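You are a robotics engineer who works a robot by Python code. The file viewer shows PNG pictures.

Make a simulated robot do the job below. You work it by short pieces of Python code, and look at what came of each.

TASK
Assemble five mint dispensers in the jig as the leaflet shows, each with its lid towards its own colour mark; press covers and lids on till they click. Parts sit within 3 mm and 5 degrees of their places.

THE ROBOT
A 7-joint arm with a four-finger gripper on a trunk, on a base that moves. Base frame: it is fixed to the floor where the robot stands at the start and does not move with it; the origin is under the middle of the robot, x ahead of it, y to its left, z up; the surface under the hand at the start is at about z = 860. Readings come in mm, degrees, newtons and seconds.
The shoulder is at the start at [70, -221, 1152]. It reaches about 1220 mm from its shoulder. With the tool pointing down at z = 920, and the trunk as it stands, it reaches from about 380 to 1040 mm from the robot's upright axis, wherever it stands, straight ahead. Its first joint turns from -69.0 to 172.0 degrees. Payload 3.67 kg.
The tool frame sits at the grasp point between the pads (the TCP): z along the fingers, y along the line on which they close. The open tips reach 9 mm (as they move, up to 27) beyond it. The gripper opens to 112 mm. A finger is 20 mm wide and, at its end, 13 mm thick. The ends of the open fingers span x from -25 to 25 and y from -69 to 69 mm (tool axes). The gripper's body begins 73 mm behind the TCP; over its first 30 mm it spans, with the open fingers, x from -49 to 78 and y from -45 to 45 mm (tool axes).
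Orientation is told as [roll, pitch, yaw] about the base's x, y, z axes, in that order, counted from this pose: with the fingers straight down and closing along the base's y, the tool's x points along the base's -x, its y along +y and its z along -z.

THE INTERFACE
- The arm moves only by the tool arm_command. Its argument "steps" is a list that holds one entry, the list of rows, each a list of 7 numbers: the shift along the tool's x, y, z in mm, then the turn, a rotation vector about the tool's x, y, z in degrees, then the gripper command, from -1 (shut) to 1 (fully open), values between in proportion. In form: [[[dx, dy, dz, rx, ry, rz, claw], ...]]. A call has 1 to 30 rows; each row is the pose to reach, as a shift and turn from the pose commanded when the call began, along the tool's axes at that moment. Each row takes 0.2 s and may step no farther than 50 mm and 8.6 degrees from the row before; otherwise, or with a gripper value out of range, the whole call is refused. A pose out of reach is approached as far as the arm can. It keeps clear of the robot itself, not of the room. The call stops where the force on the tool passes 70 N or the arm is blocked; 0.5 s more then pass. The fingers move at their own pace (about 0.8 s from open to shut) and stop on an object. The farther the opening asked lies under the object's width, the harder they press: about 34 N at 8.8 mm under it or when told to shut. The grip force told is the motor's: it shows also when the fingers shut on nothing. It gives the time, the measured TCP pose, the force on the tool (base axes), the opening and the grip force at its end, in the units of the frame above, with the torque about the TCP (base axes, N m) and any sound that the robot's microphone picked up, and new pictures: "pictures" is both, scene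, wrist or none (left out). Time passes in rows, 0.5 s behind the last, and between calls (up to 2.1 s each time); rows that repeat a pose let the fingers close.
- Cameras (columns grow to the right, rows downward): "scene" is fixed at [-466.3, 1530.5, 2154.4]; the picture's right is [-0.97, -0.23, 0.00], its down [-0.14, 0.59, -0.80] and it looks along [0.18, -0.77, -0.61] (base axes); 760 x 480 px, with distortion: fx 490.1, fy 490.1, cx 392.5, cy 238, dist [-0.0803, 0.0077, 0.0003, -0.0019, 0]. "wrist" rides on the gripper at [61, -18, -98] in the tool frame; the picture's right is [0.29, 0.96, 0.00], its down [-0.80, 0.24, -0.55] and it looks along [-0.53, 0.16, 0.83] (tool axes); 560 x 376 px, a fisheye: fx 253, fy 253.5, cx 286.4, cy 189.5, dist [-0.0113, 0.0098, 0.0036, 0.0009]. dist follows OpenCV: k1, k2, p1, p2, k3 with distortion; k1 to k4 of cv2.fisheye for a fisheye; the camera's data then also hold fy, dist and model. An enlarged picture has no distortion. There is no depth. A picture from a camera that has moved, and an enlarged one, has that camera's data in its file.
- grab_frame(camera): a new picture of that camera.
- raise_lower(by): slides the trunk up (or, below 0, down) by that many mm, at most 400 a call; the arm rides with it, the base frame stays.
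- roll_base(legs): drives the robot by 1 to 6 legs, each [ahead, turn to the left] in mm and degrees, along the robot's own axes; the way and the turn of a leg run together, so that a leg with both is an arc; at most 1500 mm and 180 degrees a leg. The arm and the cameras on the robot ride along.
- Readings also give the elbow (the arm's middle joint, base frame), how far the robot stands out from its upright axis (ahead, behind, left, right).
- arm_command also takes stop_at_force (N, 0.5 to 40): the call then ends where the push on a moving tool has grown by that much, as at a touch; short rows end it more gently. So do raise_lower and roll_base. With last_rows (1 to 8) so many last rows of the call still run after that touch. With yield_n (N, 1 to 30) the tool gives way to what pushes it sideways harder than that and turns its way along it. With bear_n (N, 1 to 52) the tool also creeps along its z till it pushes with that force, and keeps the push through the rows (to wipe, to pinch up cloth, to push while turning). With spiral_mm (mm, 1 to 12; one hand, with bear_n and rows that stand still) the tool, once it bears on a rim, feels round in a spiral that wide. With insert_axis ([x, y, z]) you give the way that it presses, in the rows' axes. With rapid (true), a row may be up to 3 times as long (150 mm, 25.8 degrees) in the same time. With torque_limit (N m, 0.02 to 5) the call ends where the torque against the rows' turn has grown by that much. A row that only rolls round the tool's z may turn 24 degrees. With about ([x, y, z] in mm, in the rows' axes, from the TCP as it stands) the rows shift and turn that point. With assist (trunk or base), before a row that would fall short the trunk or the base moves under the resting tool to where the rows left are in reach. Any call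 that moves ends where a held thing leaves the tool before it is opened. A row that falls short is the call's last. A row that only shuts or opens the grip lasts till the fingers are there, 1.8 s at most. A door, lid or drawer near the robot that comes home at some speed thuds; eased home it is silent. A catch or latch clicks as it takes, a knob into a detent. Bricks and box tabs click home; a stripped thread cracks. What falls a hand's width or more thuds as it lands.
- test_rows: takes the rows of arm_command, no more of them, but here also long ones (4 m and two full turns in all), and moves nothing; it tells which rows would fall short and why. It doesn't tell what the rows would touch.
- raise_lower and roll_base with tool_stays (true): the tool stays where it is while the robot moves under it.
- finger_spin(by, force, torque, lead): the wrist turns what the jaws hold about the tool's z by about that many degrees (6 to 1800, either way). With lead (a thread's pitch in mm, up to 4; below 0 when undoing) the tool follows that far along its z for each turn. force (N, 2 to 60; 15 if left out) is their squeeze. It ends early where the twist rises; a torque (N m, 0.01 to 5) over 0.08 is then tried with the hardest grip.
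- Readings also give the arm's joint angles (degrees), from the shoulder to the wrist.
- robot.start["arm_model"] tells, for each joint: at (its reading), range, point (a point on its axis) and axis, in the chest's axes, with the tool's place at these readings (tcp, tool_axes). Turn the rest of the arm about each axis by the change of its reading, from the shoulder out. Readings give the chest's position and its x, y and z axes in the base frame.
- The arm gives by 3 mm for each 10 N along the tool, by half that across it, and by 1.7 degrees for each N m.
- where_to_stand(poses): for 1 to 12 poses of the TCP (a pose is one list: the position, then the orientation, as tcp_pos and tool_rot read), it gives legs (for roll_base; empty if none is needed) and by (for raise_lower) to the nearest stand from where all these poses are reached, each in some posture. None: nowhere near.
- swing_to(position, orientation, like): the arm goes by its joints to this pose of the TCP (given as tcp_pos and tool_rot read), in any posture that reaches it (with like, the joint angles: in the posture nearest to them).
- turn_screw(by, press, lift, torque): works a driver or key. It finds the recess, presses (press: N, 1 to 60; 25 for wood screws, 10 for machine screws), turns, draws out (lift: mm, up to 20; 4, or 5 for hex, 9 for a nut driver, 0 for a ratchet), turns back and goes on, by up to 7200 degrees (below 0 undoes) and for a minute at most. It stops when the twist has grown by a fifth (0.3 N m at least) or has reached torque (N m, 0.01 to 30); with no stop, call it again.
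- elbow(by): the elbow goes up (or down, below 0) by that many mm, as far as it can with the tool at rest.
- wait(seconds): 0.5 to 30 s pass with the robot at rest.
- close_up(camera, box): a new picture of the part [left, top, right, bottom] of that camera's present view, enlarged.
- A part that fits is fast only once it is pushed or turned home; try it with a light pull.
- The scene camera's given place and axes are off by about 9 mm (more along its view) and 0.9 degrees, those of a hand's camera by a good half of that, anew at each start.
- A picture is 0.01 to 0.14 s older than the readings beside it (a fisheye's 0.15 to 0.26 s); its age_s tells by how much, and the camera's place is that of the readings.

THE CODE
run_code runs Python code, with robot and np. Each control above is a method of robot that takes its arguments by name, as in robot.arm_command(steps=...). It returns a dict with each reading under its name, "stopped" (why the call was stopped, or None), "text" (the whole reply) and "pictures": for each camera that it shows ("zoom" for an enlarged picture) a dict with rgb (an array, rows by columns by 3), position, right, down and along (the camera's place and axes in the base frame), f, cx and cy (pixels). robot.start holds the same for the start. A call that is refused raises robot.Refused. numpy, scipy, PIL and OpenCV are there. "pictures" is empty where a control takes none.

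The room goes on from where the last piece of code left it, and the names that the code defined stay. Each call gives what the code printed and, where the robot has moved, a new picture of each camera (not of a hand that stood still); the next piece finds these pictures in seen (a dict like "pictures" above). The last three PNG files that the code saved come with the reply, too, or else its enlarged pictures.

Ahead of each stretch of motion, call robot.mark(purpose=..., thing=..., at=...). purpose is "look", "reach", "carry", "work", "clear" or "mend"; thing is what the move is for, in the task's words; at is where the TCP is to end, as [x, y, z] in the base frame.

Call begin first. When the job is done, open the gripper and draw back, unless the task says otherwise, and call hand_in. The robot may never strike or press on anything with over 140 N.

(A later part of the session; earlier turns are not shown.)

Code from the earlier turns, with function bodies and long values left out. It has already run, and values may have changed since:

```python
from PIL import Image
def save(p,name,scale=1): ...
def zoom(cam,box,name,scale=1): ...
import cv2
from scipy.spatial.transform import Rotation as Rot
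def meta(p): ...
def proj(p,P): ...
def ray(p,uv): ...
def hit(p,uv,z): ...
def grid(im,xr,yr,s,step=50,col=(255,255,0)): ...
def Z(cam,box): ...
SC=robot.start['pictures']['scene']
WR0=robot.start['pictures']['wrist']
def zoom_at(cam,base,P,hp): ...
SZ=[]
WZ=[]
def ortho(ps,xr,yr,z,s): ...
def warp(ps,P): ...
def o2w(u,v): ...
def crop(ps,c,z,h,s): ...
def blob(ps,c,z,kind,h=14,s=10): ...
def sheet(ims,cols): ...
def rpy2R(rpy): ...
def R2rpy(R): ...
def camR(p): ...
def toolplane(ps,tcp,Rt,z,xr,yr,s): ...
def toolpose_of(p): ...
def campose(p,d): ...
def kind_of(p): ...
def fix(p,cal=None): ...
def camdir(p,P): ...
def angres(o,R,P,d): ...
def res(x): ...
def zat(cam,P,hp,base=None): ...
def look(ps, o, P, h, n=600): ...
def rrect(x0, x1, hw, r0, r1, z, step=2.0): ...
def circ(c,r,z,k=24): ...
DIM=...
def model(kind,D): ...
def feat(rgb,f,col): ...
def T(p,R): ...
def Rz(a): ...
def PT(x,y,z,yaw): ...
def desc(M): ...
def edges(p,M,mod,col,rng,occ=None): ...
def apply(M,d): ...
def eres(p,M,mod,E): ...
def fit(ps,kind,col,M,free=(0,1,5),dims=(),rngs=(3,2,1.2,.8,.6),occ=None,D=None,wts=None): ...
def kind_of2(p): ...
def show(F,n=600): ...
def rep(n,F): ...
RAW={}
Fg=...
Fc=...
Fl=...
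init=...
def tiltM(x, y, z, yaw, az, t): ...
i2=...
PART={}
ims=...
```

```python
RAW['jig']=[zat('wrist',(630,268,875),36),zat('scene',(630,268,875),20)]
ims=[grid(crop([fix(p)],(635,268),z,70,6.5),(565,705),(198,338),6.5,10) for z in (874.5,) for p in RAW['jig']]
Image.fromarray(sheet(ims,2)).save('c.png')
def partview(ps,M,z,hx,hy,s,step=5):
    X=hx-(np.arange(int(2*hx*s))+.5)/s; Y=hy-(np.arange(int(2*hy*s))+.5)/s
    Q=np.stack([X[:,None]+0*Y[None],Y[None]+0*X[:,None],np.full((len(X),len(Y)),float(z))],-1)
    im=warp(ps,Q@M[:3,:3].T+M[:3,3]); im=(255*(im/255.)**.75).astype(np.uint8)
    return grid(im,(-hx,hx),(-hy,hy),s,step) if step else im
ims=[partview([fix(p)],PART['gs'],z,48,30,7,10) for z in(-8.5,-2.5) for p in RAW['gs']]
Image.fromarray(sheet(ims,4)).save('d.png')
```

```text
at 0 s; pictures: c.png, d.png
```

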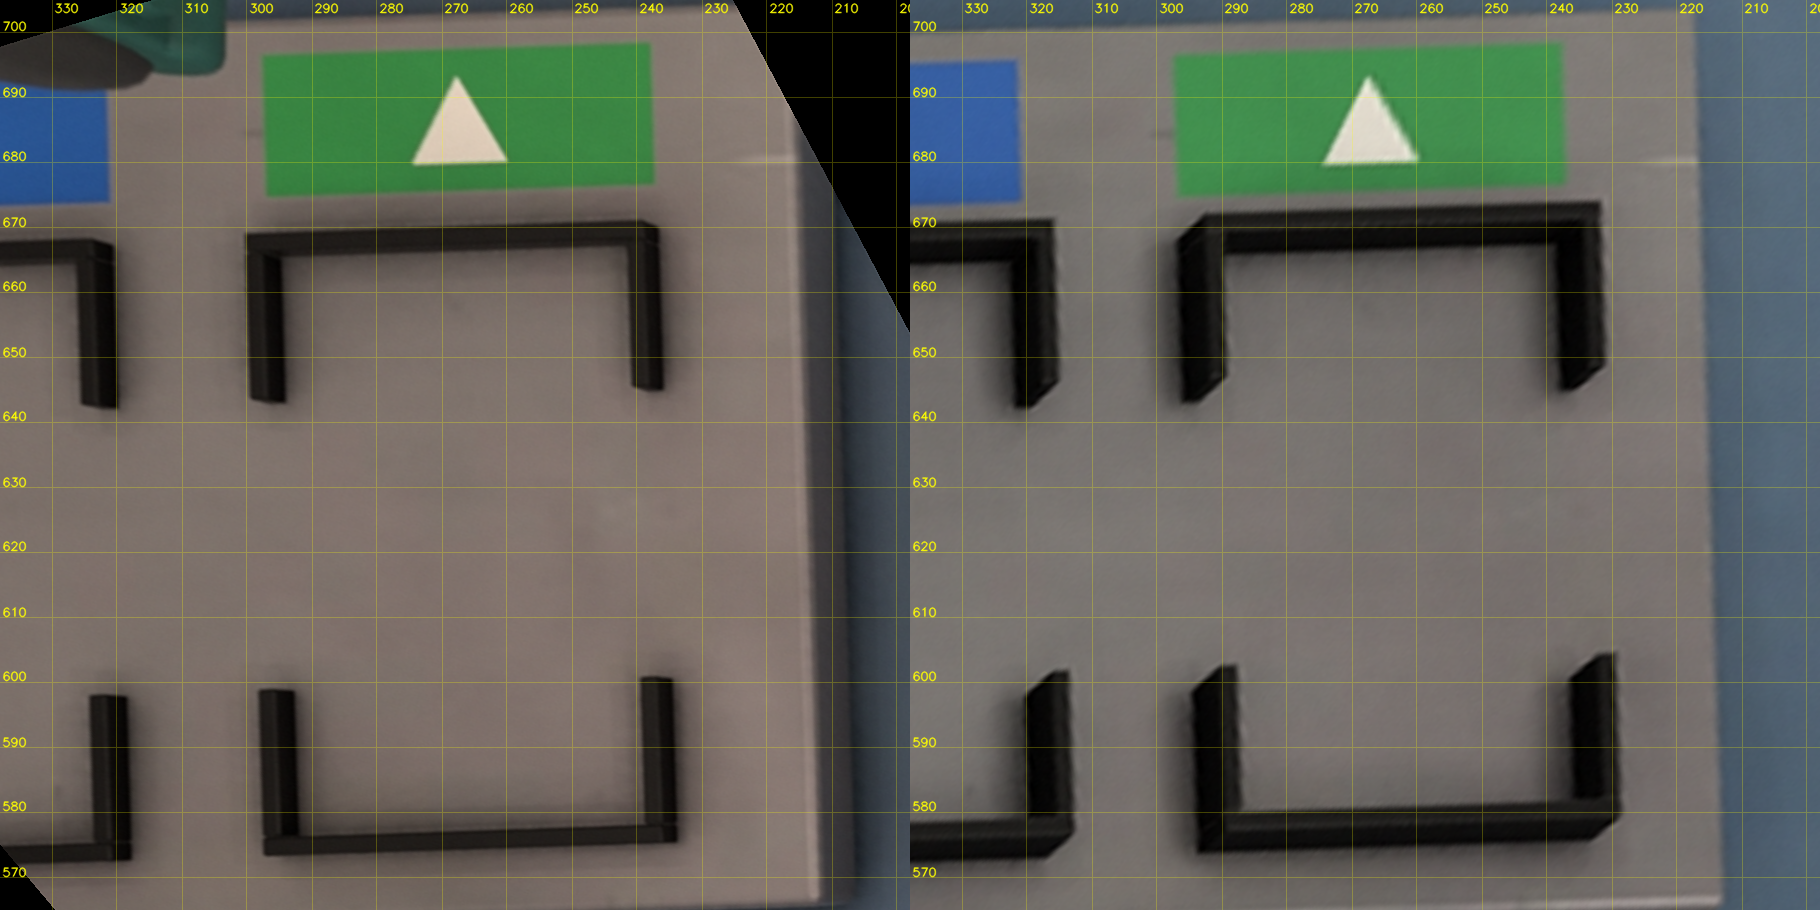

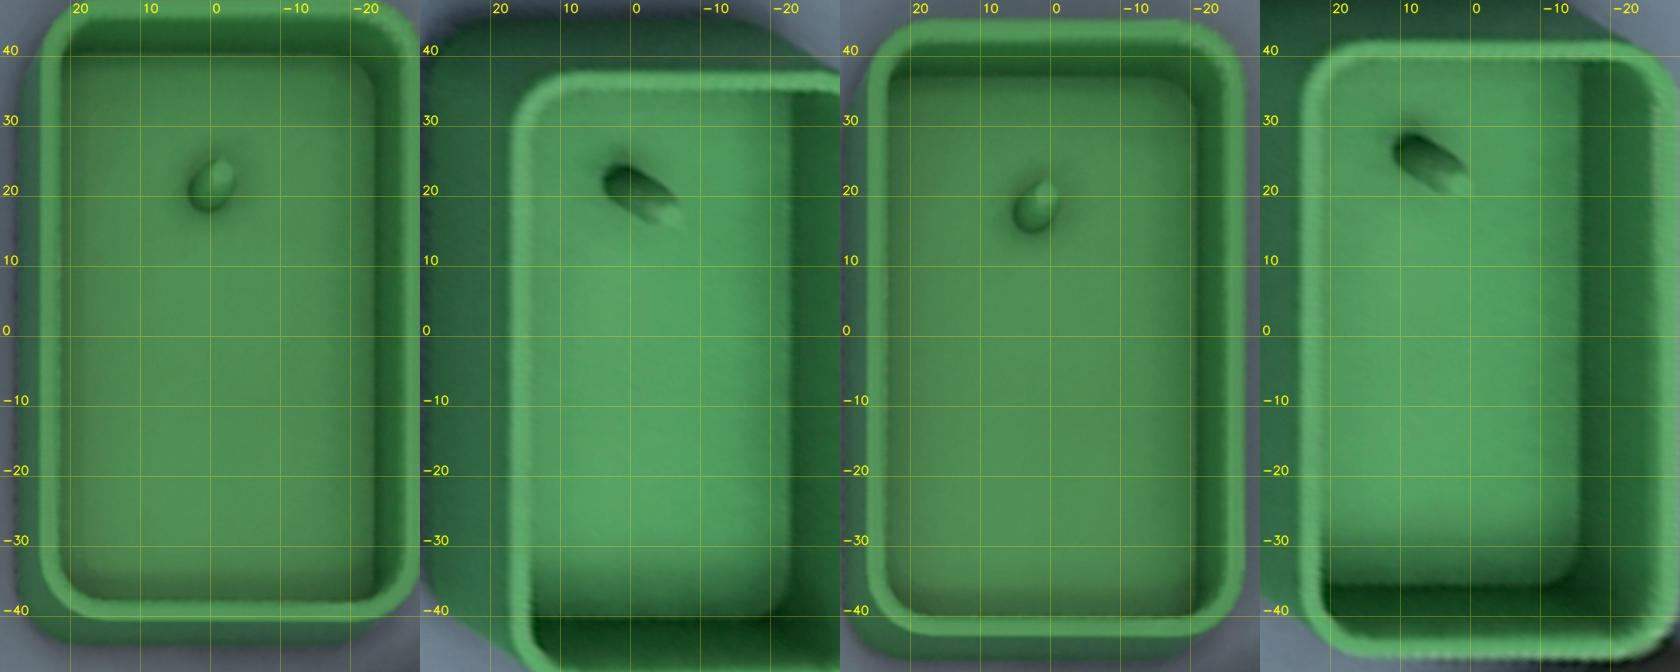

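```python
p=zat('wrist',(1080,-500,860),30); save(p,'a.png',1.5); pa=p
p=zat('wrist',(1075,10,860),25); save(p,'b.png',1.5); pb=p
p=robot.close_up(camera='scene',box=[0,0,330,208])['pictures']['zoom']; save(p,'c.png',2); pc_=p
```

```text
at 0 s; pictures: a.png, b.png, c.png
```

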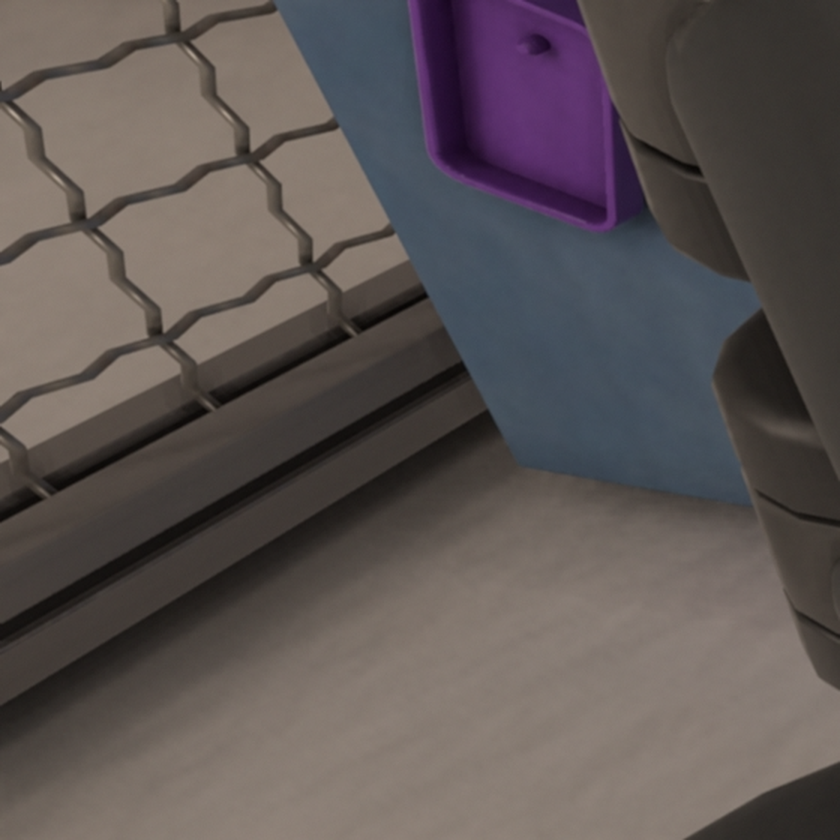

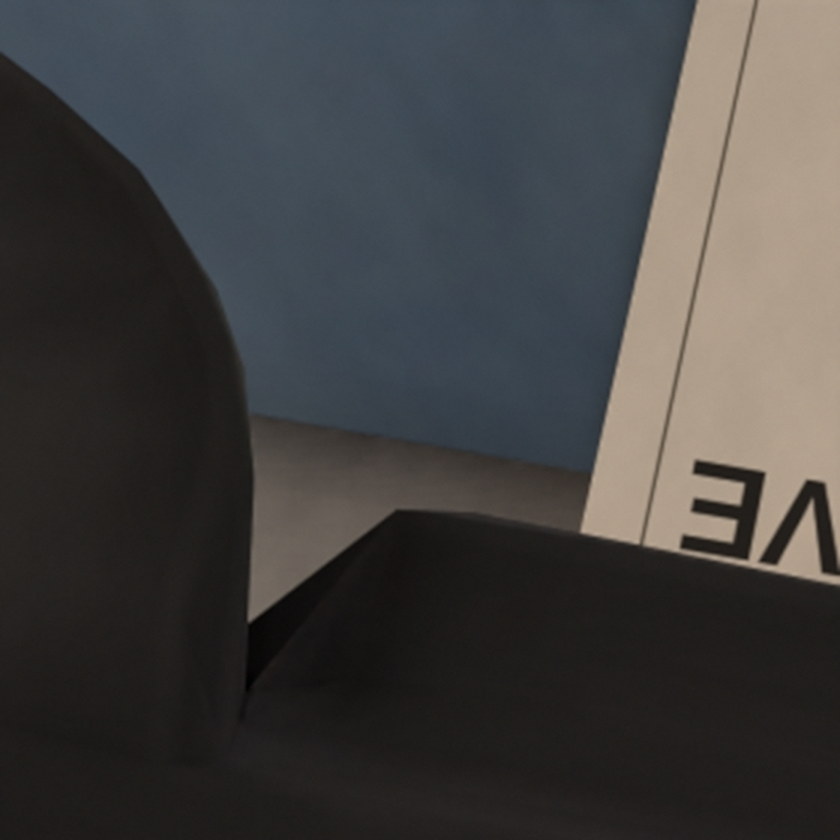

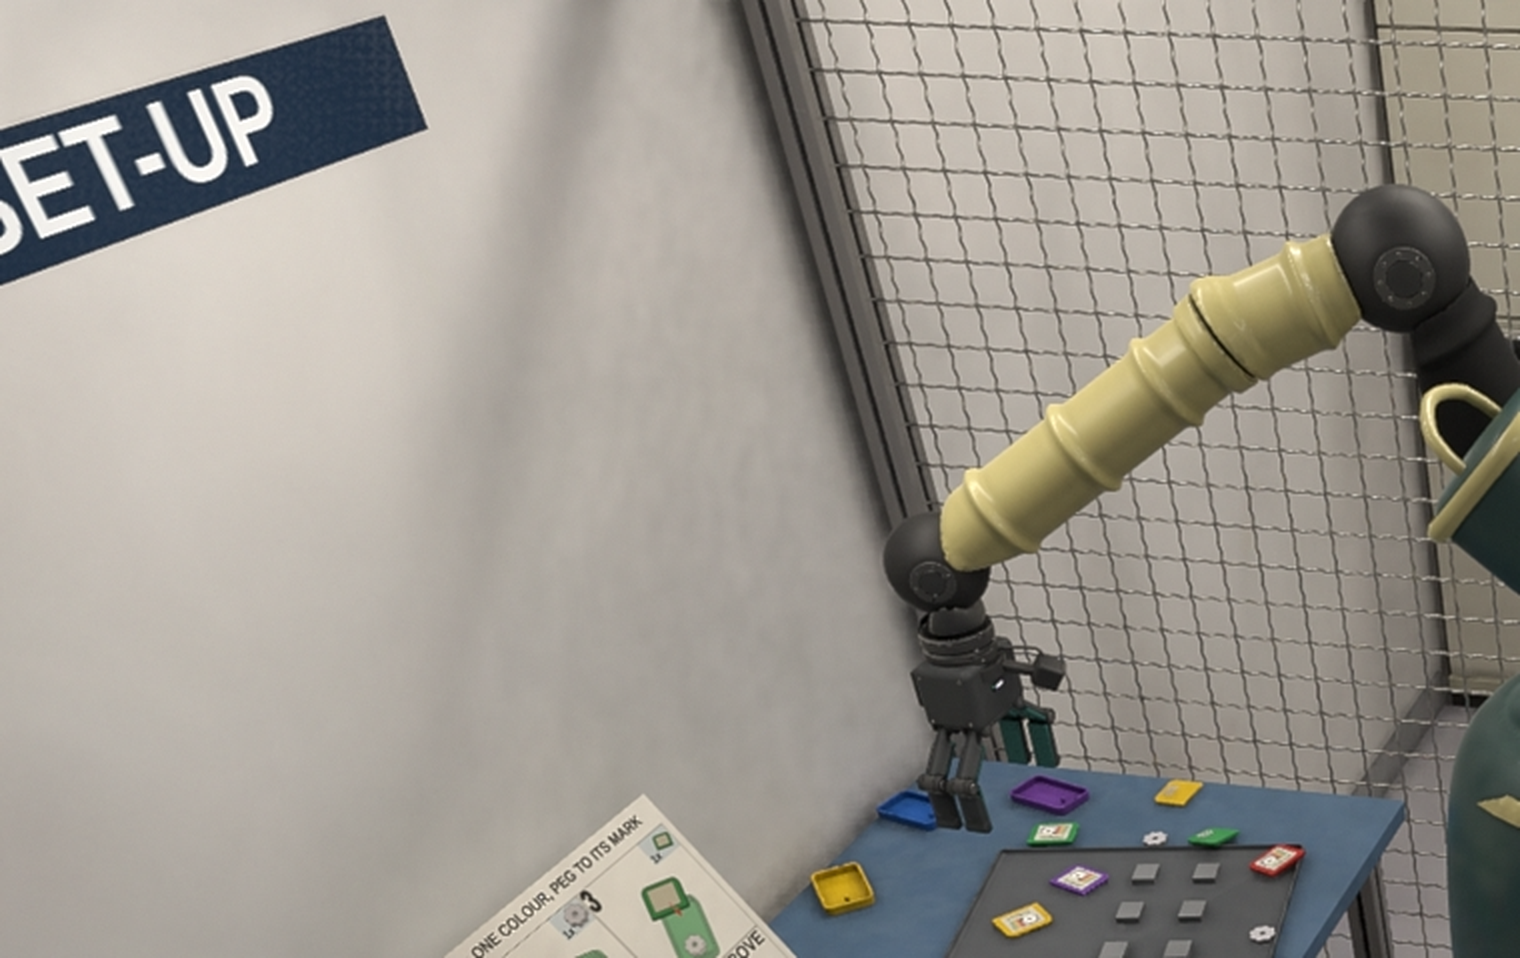

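```python
p=robot.close_up(camera='scene',box=[0,230,395,480])['pictures']['zoom']; save(p,'d.png',2); pd_=p
xr=(-500,1300);yr=(-1100,1200)
Image.fromarray(grid(ortho(fix([SC,pd_]),xr,yr,0,.6),xr,yr,.6,100)).save('e.png')
xr=(300,1300);yr=(-800,1400)
Image.fromarray(grid(ortho(fix([SC,pd_,pc_]+SZ),xr,yr,859.5,.8),xr,yr,.8,100)).save('f.png')
```

```text
at 0 s; pictures: d.png, e.png, f.png
```

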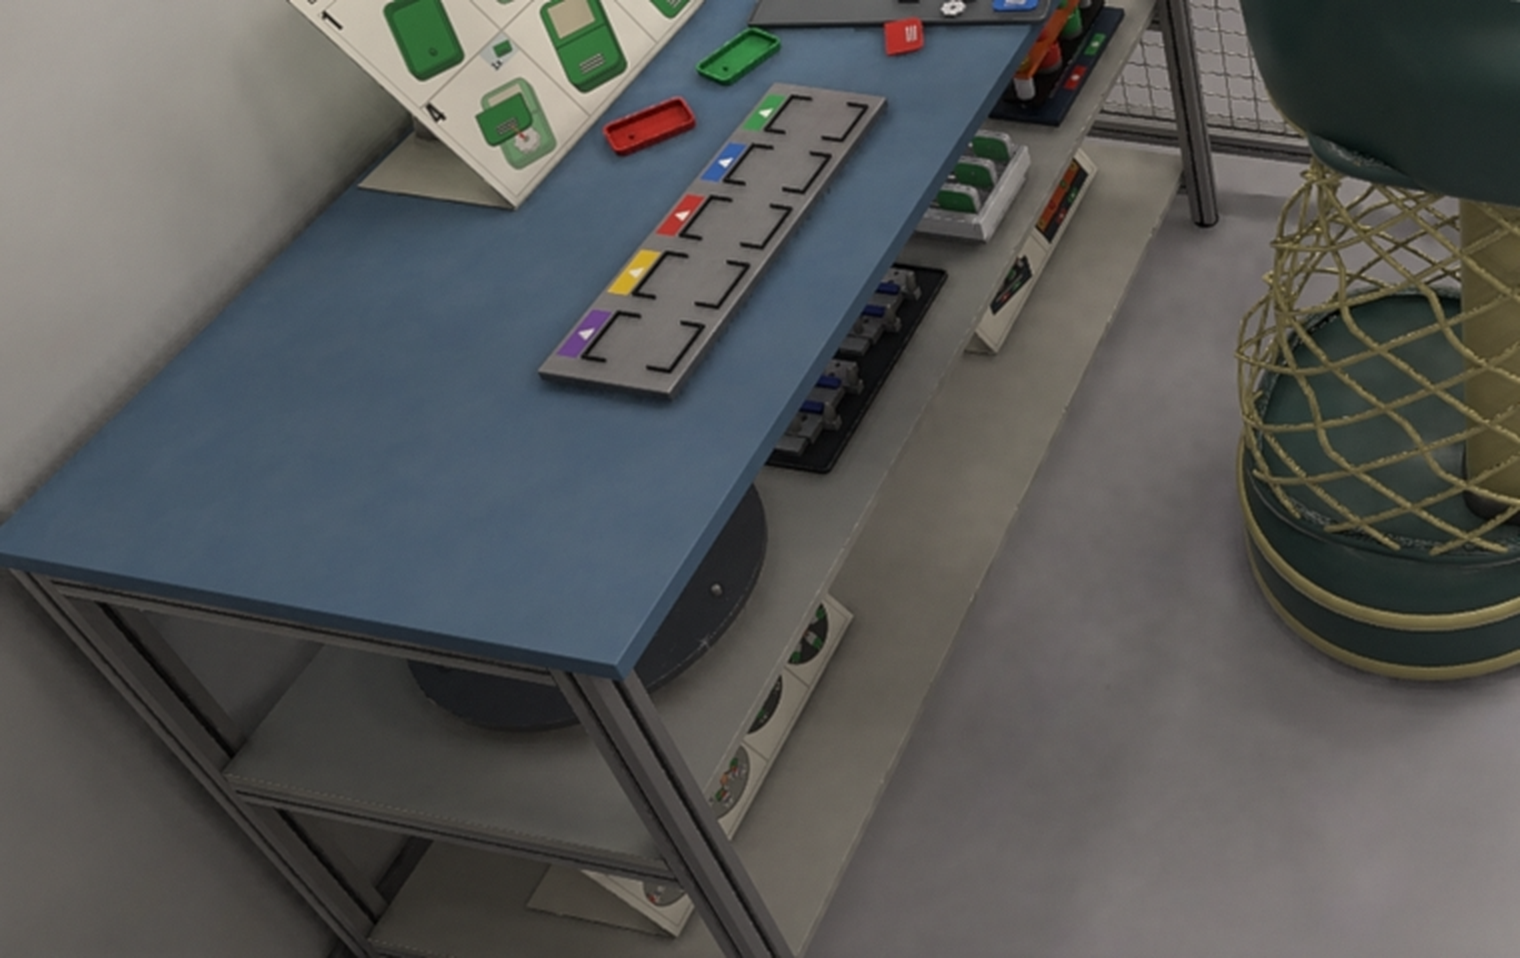

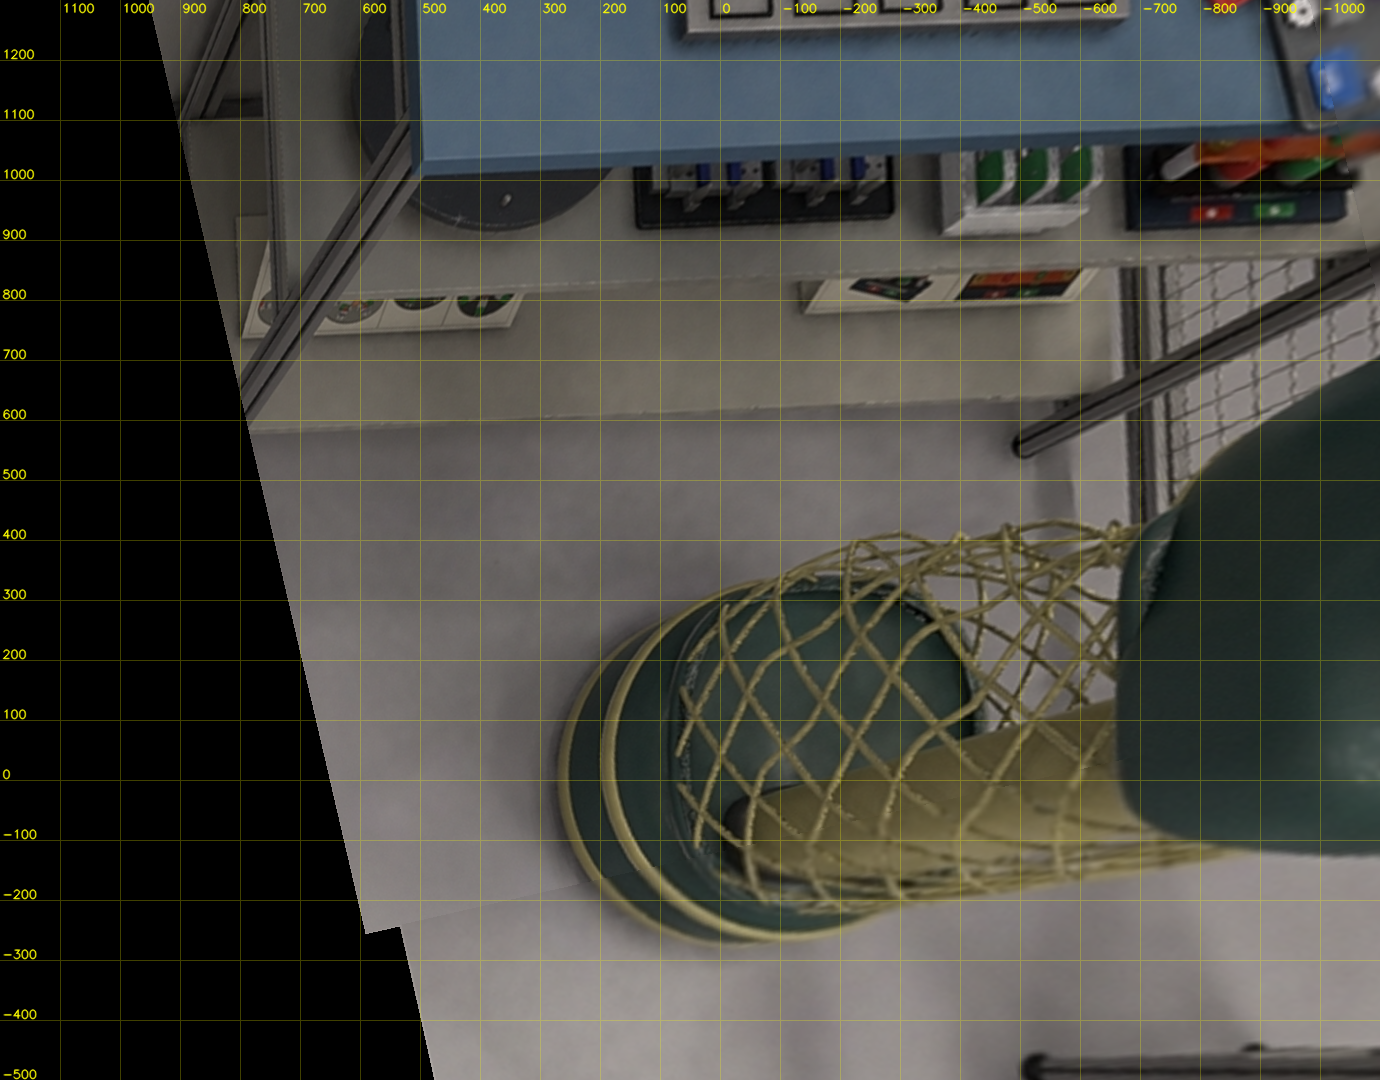

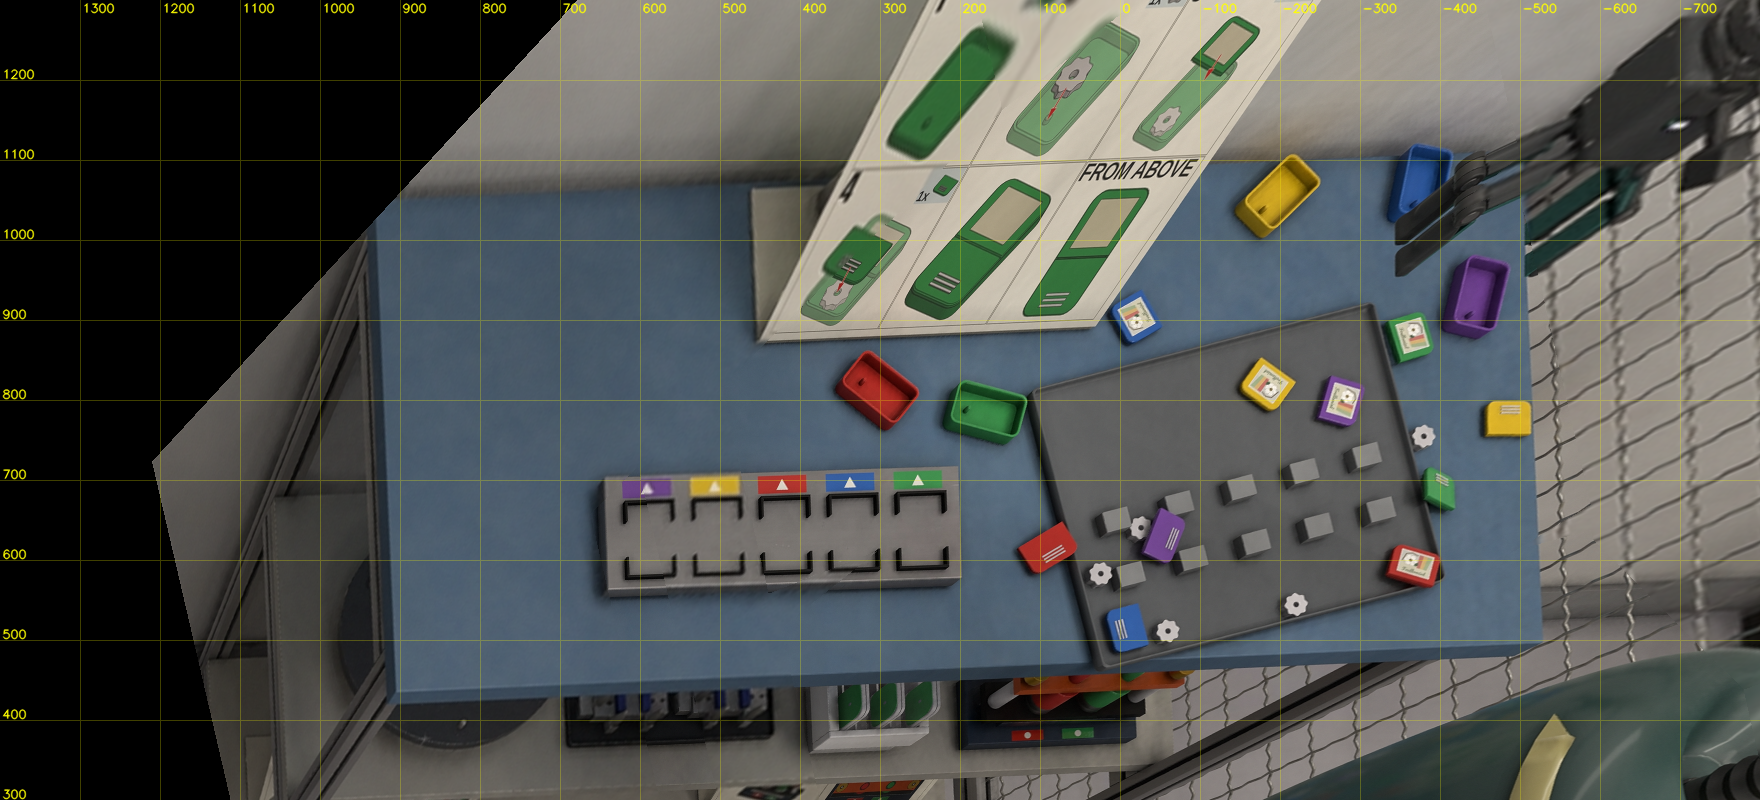

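```python
pz=robot.close_up(camera='scene',box=[270,120,340,190])['pictures']['zoom']; save(pz,'a.png',1.5)
pz2=robot.close_up(camera='scene',box=[60,420,140,480])['pictures']['zoom']; im=(255*(pz2['rgb']/255.)**.5).astype(np.uint8); Image.fromarray(im).resize((1140,718)).save('b.png')
# leaflet corners
lf=robot.close_up(camera='scene',box=[55,165,185,295])['pictures']['zoom']
f=fix(lf)
A=hit(f,(596,216),862);B=hit(f,(389,443),862); print(A,B)
d=(B-A)/np.linalg.norm(B-A)
for uv,P in [((419,27),A),((161,237),B)]:
    r=ray(f,uv); t=((P-f['position'])@d)/(r@d); print(f['position']+t*r)
```

```text
[889.67418592  33.77433937 862.        ] [872.24827835 450.75608627 862.        ]
[1039.25033509   40.02521286 1118.77525793]
[1024.04616536  457.09980747 1118.03895692]
at 0 s; pictures: a.png, b.png
```

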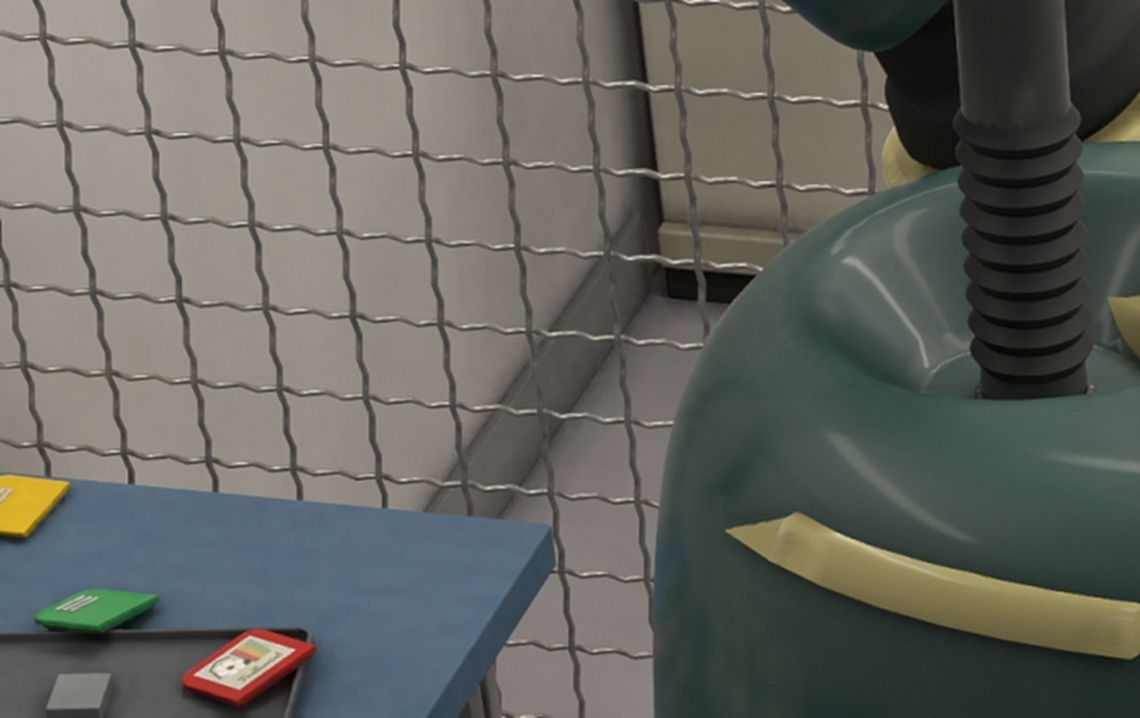

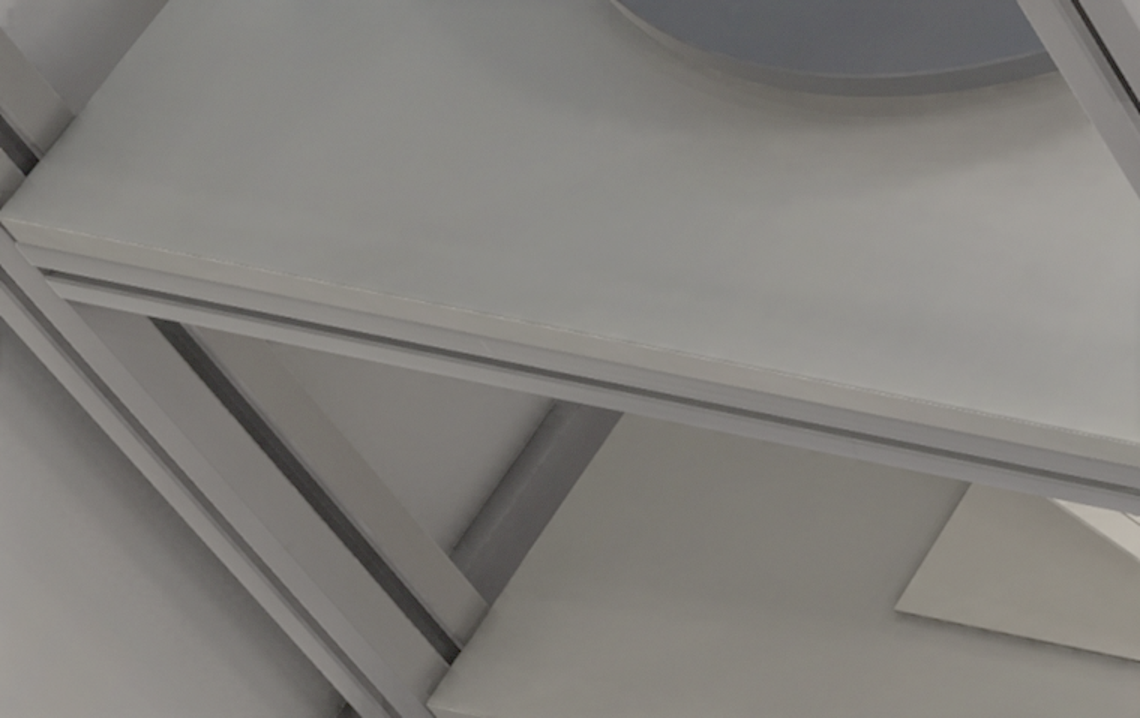

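```python
f=fix(pz)
for uv in [(650,295),(500,518)]:
    P=hit(f,np.array(uv)/1.5,0); print(P.round(), 'gap to table edge', (P[0]-(1091-0.036*P[1])).round())
AM=robot.start['arm_model']; Q0=np.array(AM['at']); JP=np.array(AM['point']); JA=np.array(AM['axis']); JA/=np.linalg.norm(JA,axis=1)[:,None]; JR=np.array(AM['range'])
T0=T(AM['tcp'],np.array(AM['tool_axes']).T)
def fk(q,full=False):
    M=np.eye(4); pts=[];axs=[]
    for i in range(7):
        pts.append(M[:3,:3]@JP[i]+M[:3,3]); axs.append(M[:3,:3]@JA[i])
        R=cv2.Rodrigues(JA[i]*np.radians(q[i]-Q0[i]))[0]; M=M@T(JP[i]-R@JP[i],R)
    return (M@T0,np.array(pts),np.array(axs)) if full else M@T0
def ik(Tt,q,iters=60,qn=None):
    q=np.array(q,float)
    for it in range(iters):
        M,pts,axs=fk(q,True); e=np.r_[Tt[:3,3]-M[:3,3],200*cv2.Rodrigues(Tt[:3,:3]@M[:3,:3].T)[0].ravel()]
        if np.linalg.norm(e)<.1: break
        J=np.vstack([np.cross(axs,M[:3,3]-pts).T,200*axs.T]); W=np.ones(7)
        for k in range(3):
            Jw=J*W; dq=np.degrees(W*(Jw.T@np.linalg.solve(Jw@Jw.T+100*np.eye(6),e)))
            bad=((q+dq>JR[:,1])&(q>=JR[:,1]-1e-6))|((q+dq<JR[:,0])&(q<=JR[:,0]+1e-6))
            if not bad.any(): break
            W[bad]=0
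        dq*=min(1,12/np.abs(dq).max()); q=np.clip(q+dq,JR[:,0],JR[:,1])
    return q,np.linalg.norm(e)
print(np.linalg.norm(JP[3]-JP[1]),np.linalg.norm(JP[5]-JP[3]))
JY=1.88
POCK={c:PT(622.0-2.75*i,266.0+83.9*i,874.5,JY) for i,c in enumerate(['green','blue','red','yellow','purple'])}
key=[[1040,-362,890,0,0,-12],[1030,-172,890,0,0,-45],[918,-432,890,0,0,-14],[772,-478,890,0,0,0],[506,-48,890,0,0,0],[508,2,890,0,0,105],[537,-208,890,0,0,0],[590,602,900,0,0,2],[633,602,900,0,0,182],[622,266,900,0,0,182],[806,309,890,0,0,51],[584,-350,890,0,0,-23]]
r=robot.where_to_stand(poses=key); print(r['text'])
```

```text
[ 1199. -2299.     0.] gap to table edge 25.0
[ 1182. -1890.     0.] gap to table edge 23.0
521.2687023023731 481.42615217704997
legs: [[0.0, 63.4], [167.7, 0.0], [0.0, -48.4]]
by: 200.0
at 0 s; pictures: scene, wrist
```

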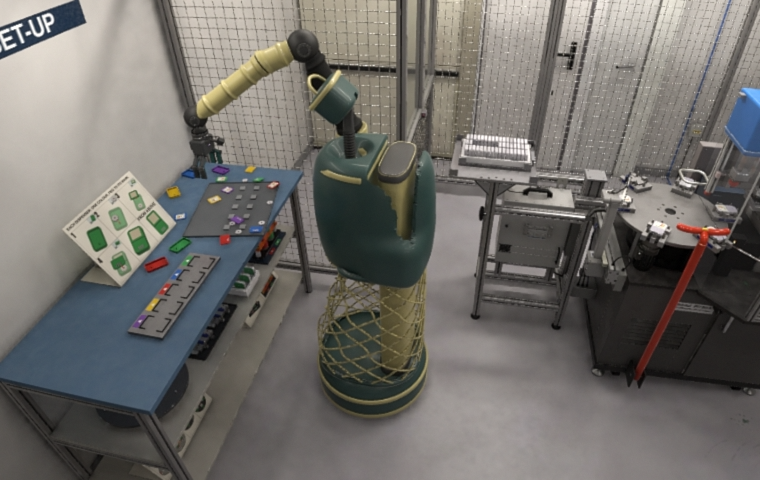

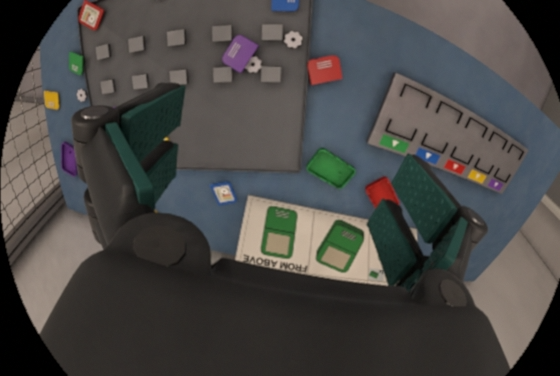

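```python
TR=PT(620,-140,862.5,14.9)
im=partview(fix([SC]+SZ),TR,8,280,250,3,20); Image.fromarray(im).save('a.png')
im=partview(fix([WR0]+WZ),TR,8,170,250,3.6,20); Image.fromarray(im).save('b.png')
```

```text
at 0 s; pictures: a.png, b.png
```

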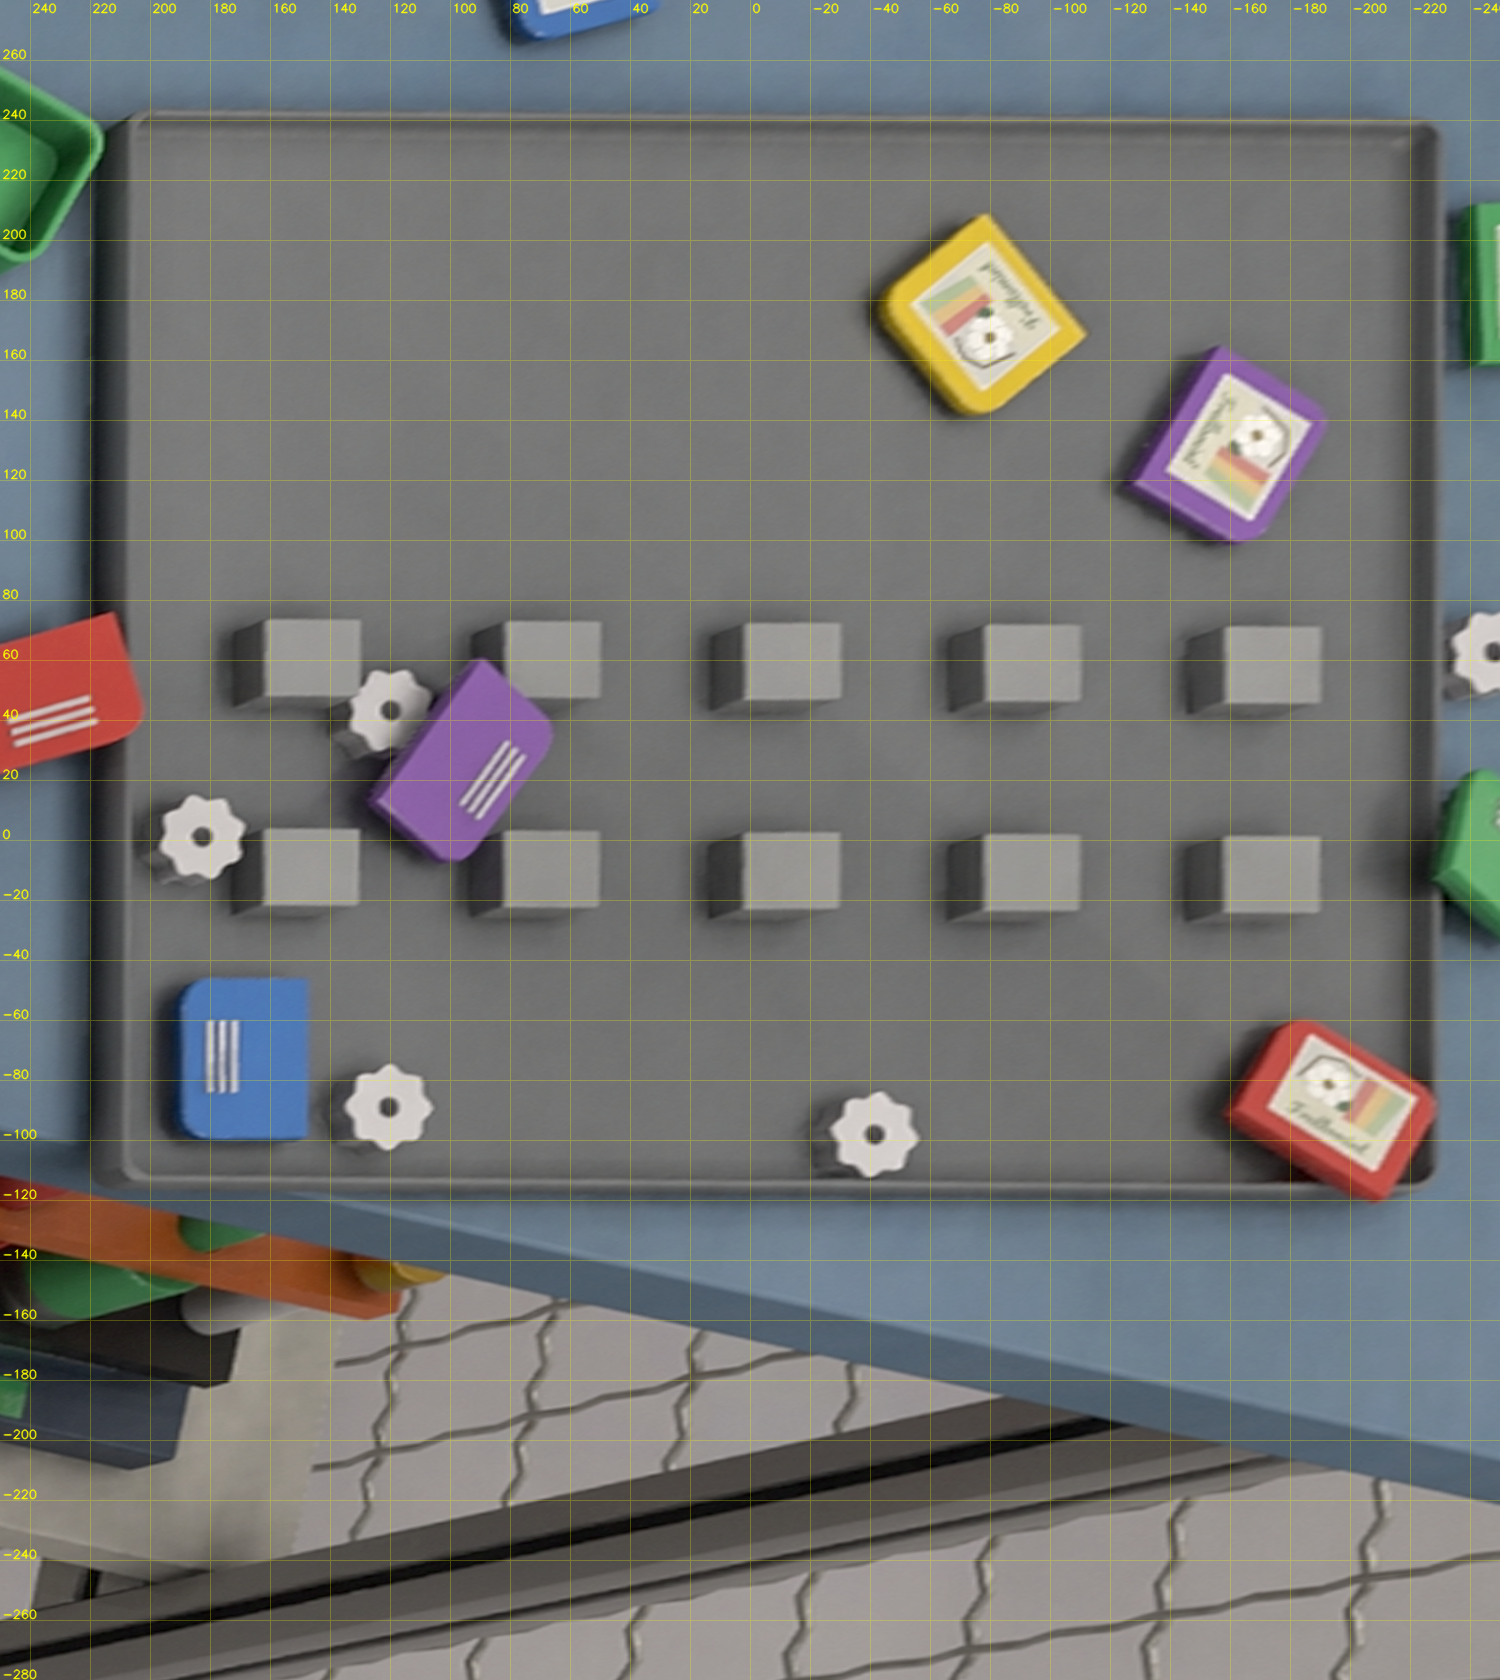

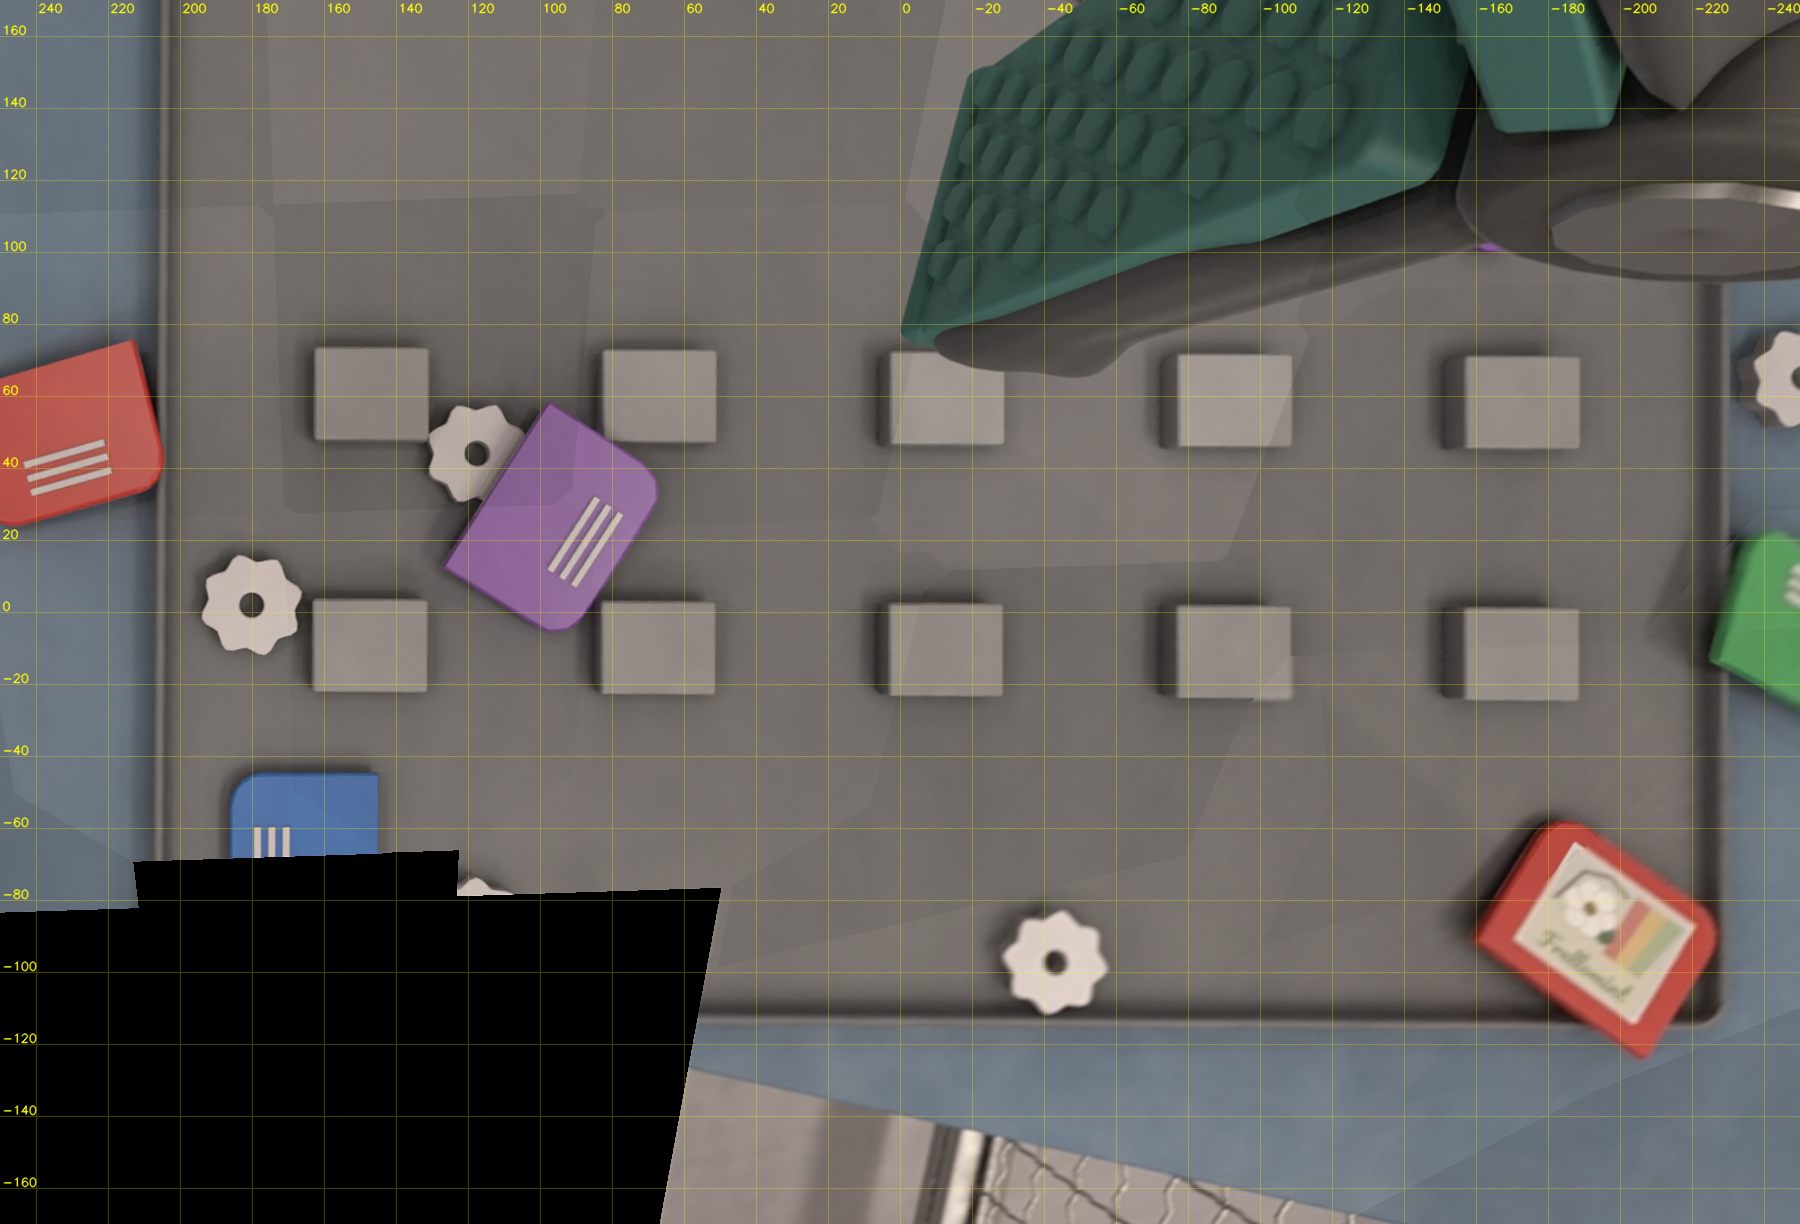

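```python
ptc=np.array([60.9,-18.3,-97.5])
def toolT(p):
    o,R=toolpose_of(p); return T(o,R)
def sideview(ps,Tt,x,yr,zr,s,gam=.55):
    Y=yr[0]+(np.arange(int((yr[1]-yr[0])*s))+.5)/s; Zz=zr[0]+(np.arange(int((zr[1]-zr[0])*s))+.5)/s
    Q=np.stack([np.full((len(Zz),len(Y)),float(x)),Y[None]+0*Zz[:,None],Zz[:,None]+0*Y[None]],-1)
    im=(255*(warp(ps,Q@Tt[:3,:3].T+Tt[:3,3])/255.)**gam).astype(np.uint8); ov=im.copy()
    for z in np.arange(np.ceil(zr[0]/5)*5,zr[1],5):
        v=int(round((z-zr[0])*s-.5)); cv2.line(ov,(0,v),(im.shape[1],v),(255,255,0),1); cv2.putText(im,'%d'%z,(2,v-2),0,.4,(255,255,0),1)
    for y in np.arange(np.ceil(yr[0]/5)*5,yr[1],5):
        u=int(round((y-yr[0])*s-.5)); cv2.line(ov,(u,0),(u,im.shape[0]),(255,255,0),1); cv2.putText(im,'%d'%y,(u+2,12),0,.4,(255,255,0),1)
    return cv2.addWeighted(im,.8,ov,.2,0)
Tt0=toolT(WR0); print(Tt0.round(4))
ps=fix(WZ)
ims=[sideview(ps,Tt0,25,(-85,-35),(-75,20),10),sideview(ps,Tt0,25,(35,85),(-75,20),10)]
p=zat('scene',(612,100,1195),20); ims.append(sideview([fix(p)],Tt0,25,(35,85),(-75,20),10))
Image.fromarray(sheet(ims,3)).save('a.png')
```

```text
[[-1.0000e+00 -0.0000e+00  0.0000e+00  6.3420e+02]
 [ 0.0000e+00  1.0000e+00  0.0000e+00  4.4700e+01]
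 [ 0.0000e+00 -0.0000e+00 -1.0000e+00  1.1856e+03]
 [ 0.0000e+00  0.0000e+00  0.0000e+00  1.0000e+00]]
at 0 s; pictures: a.png
```

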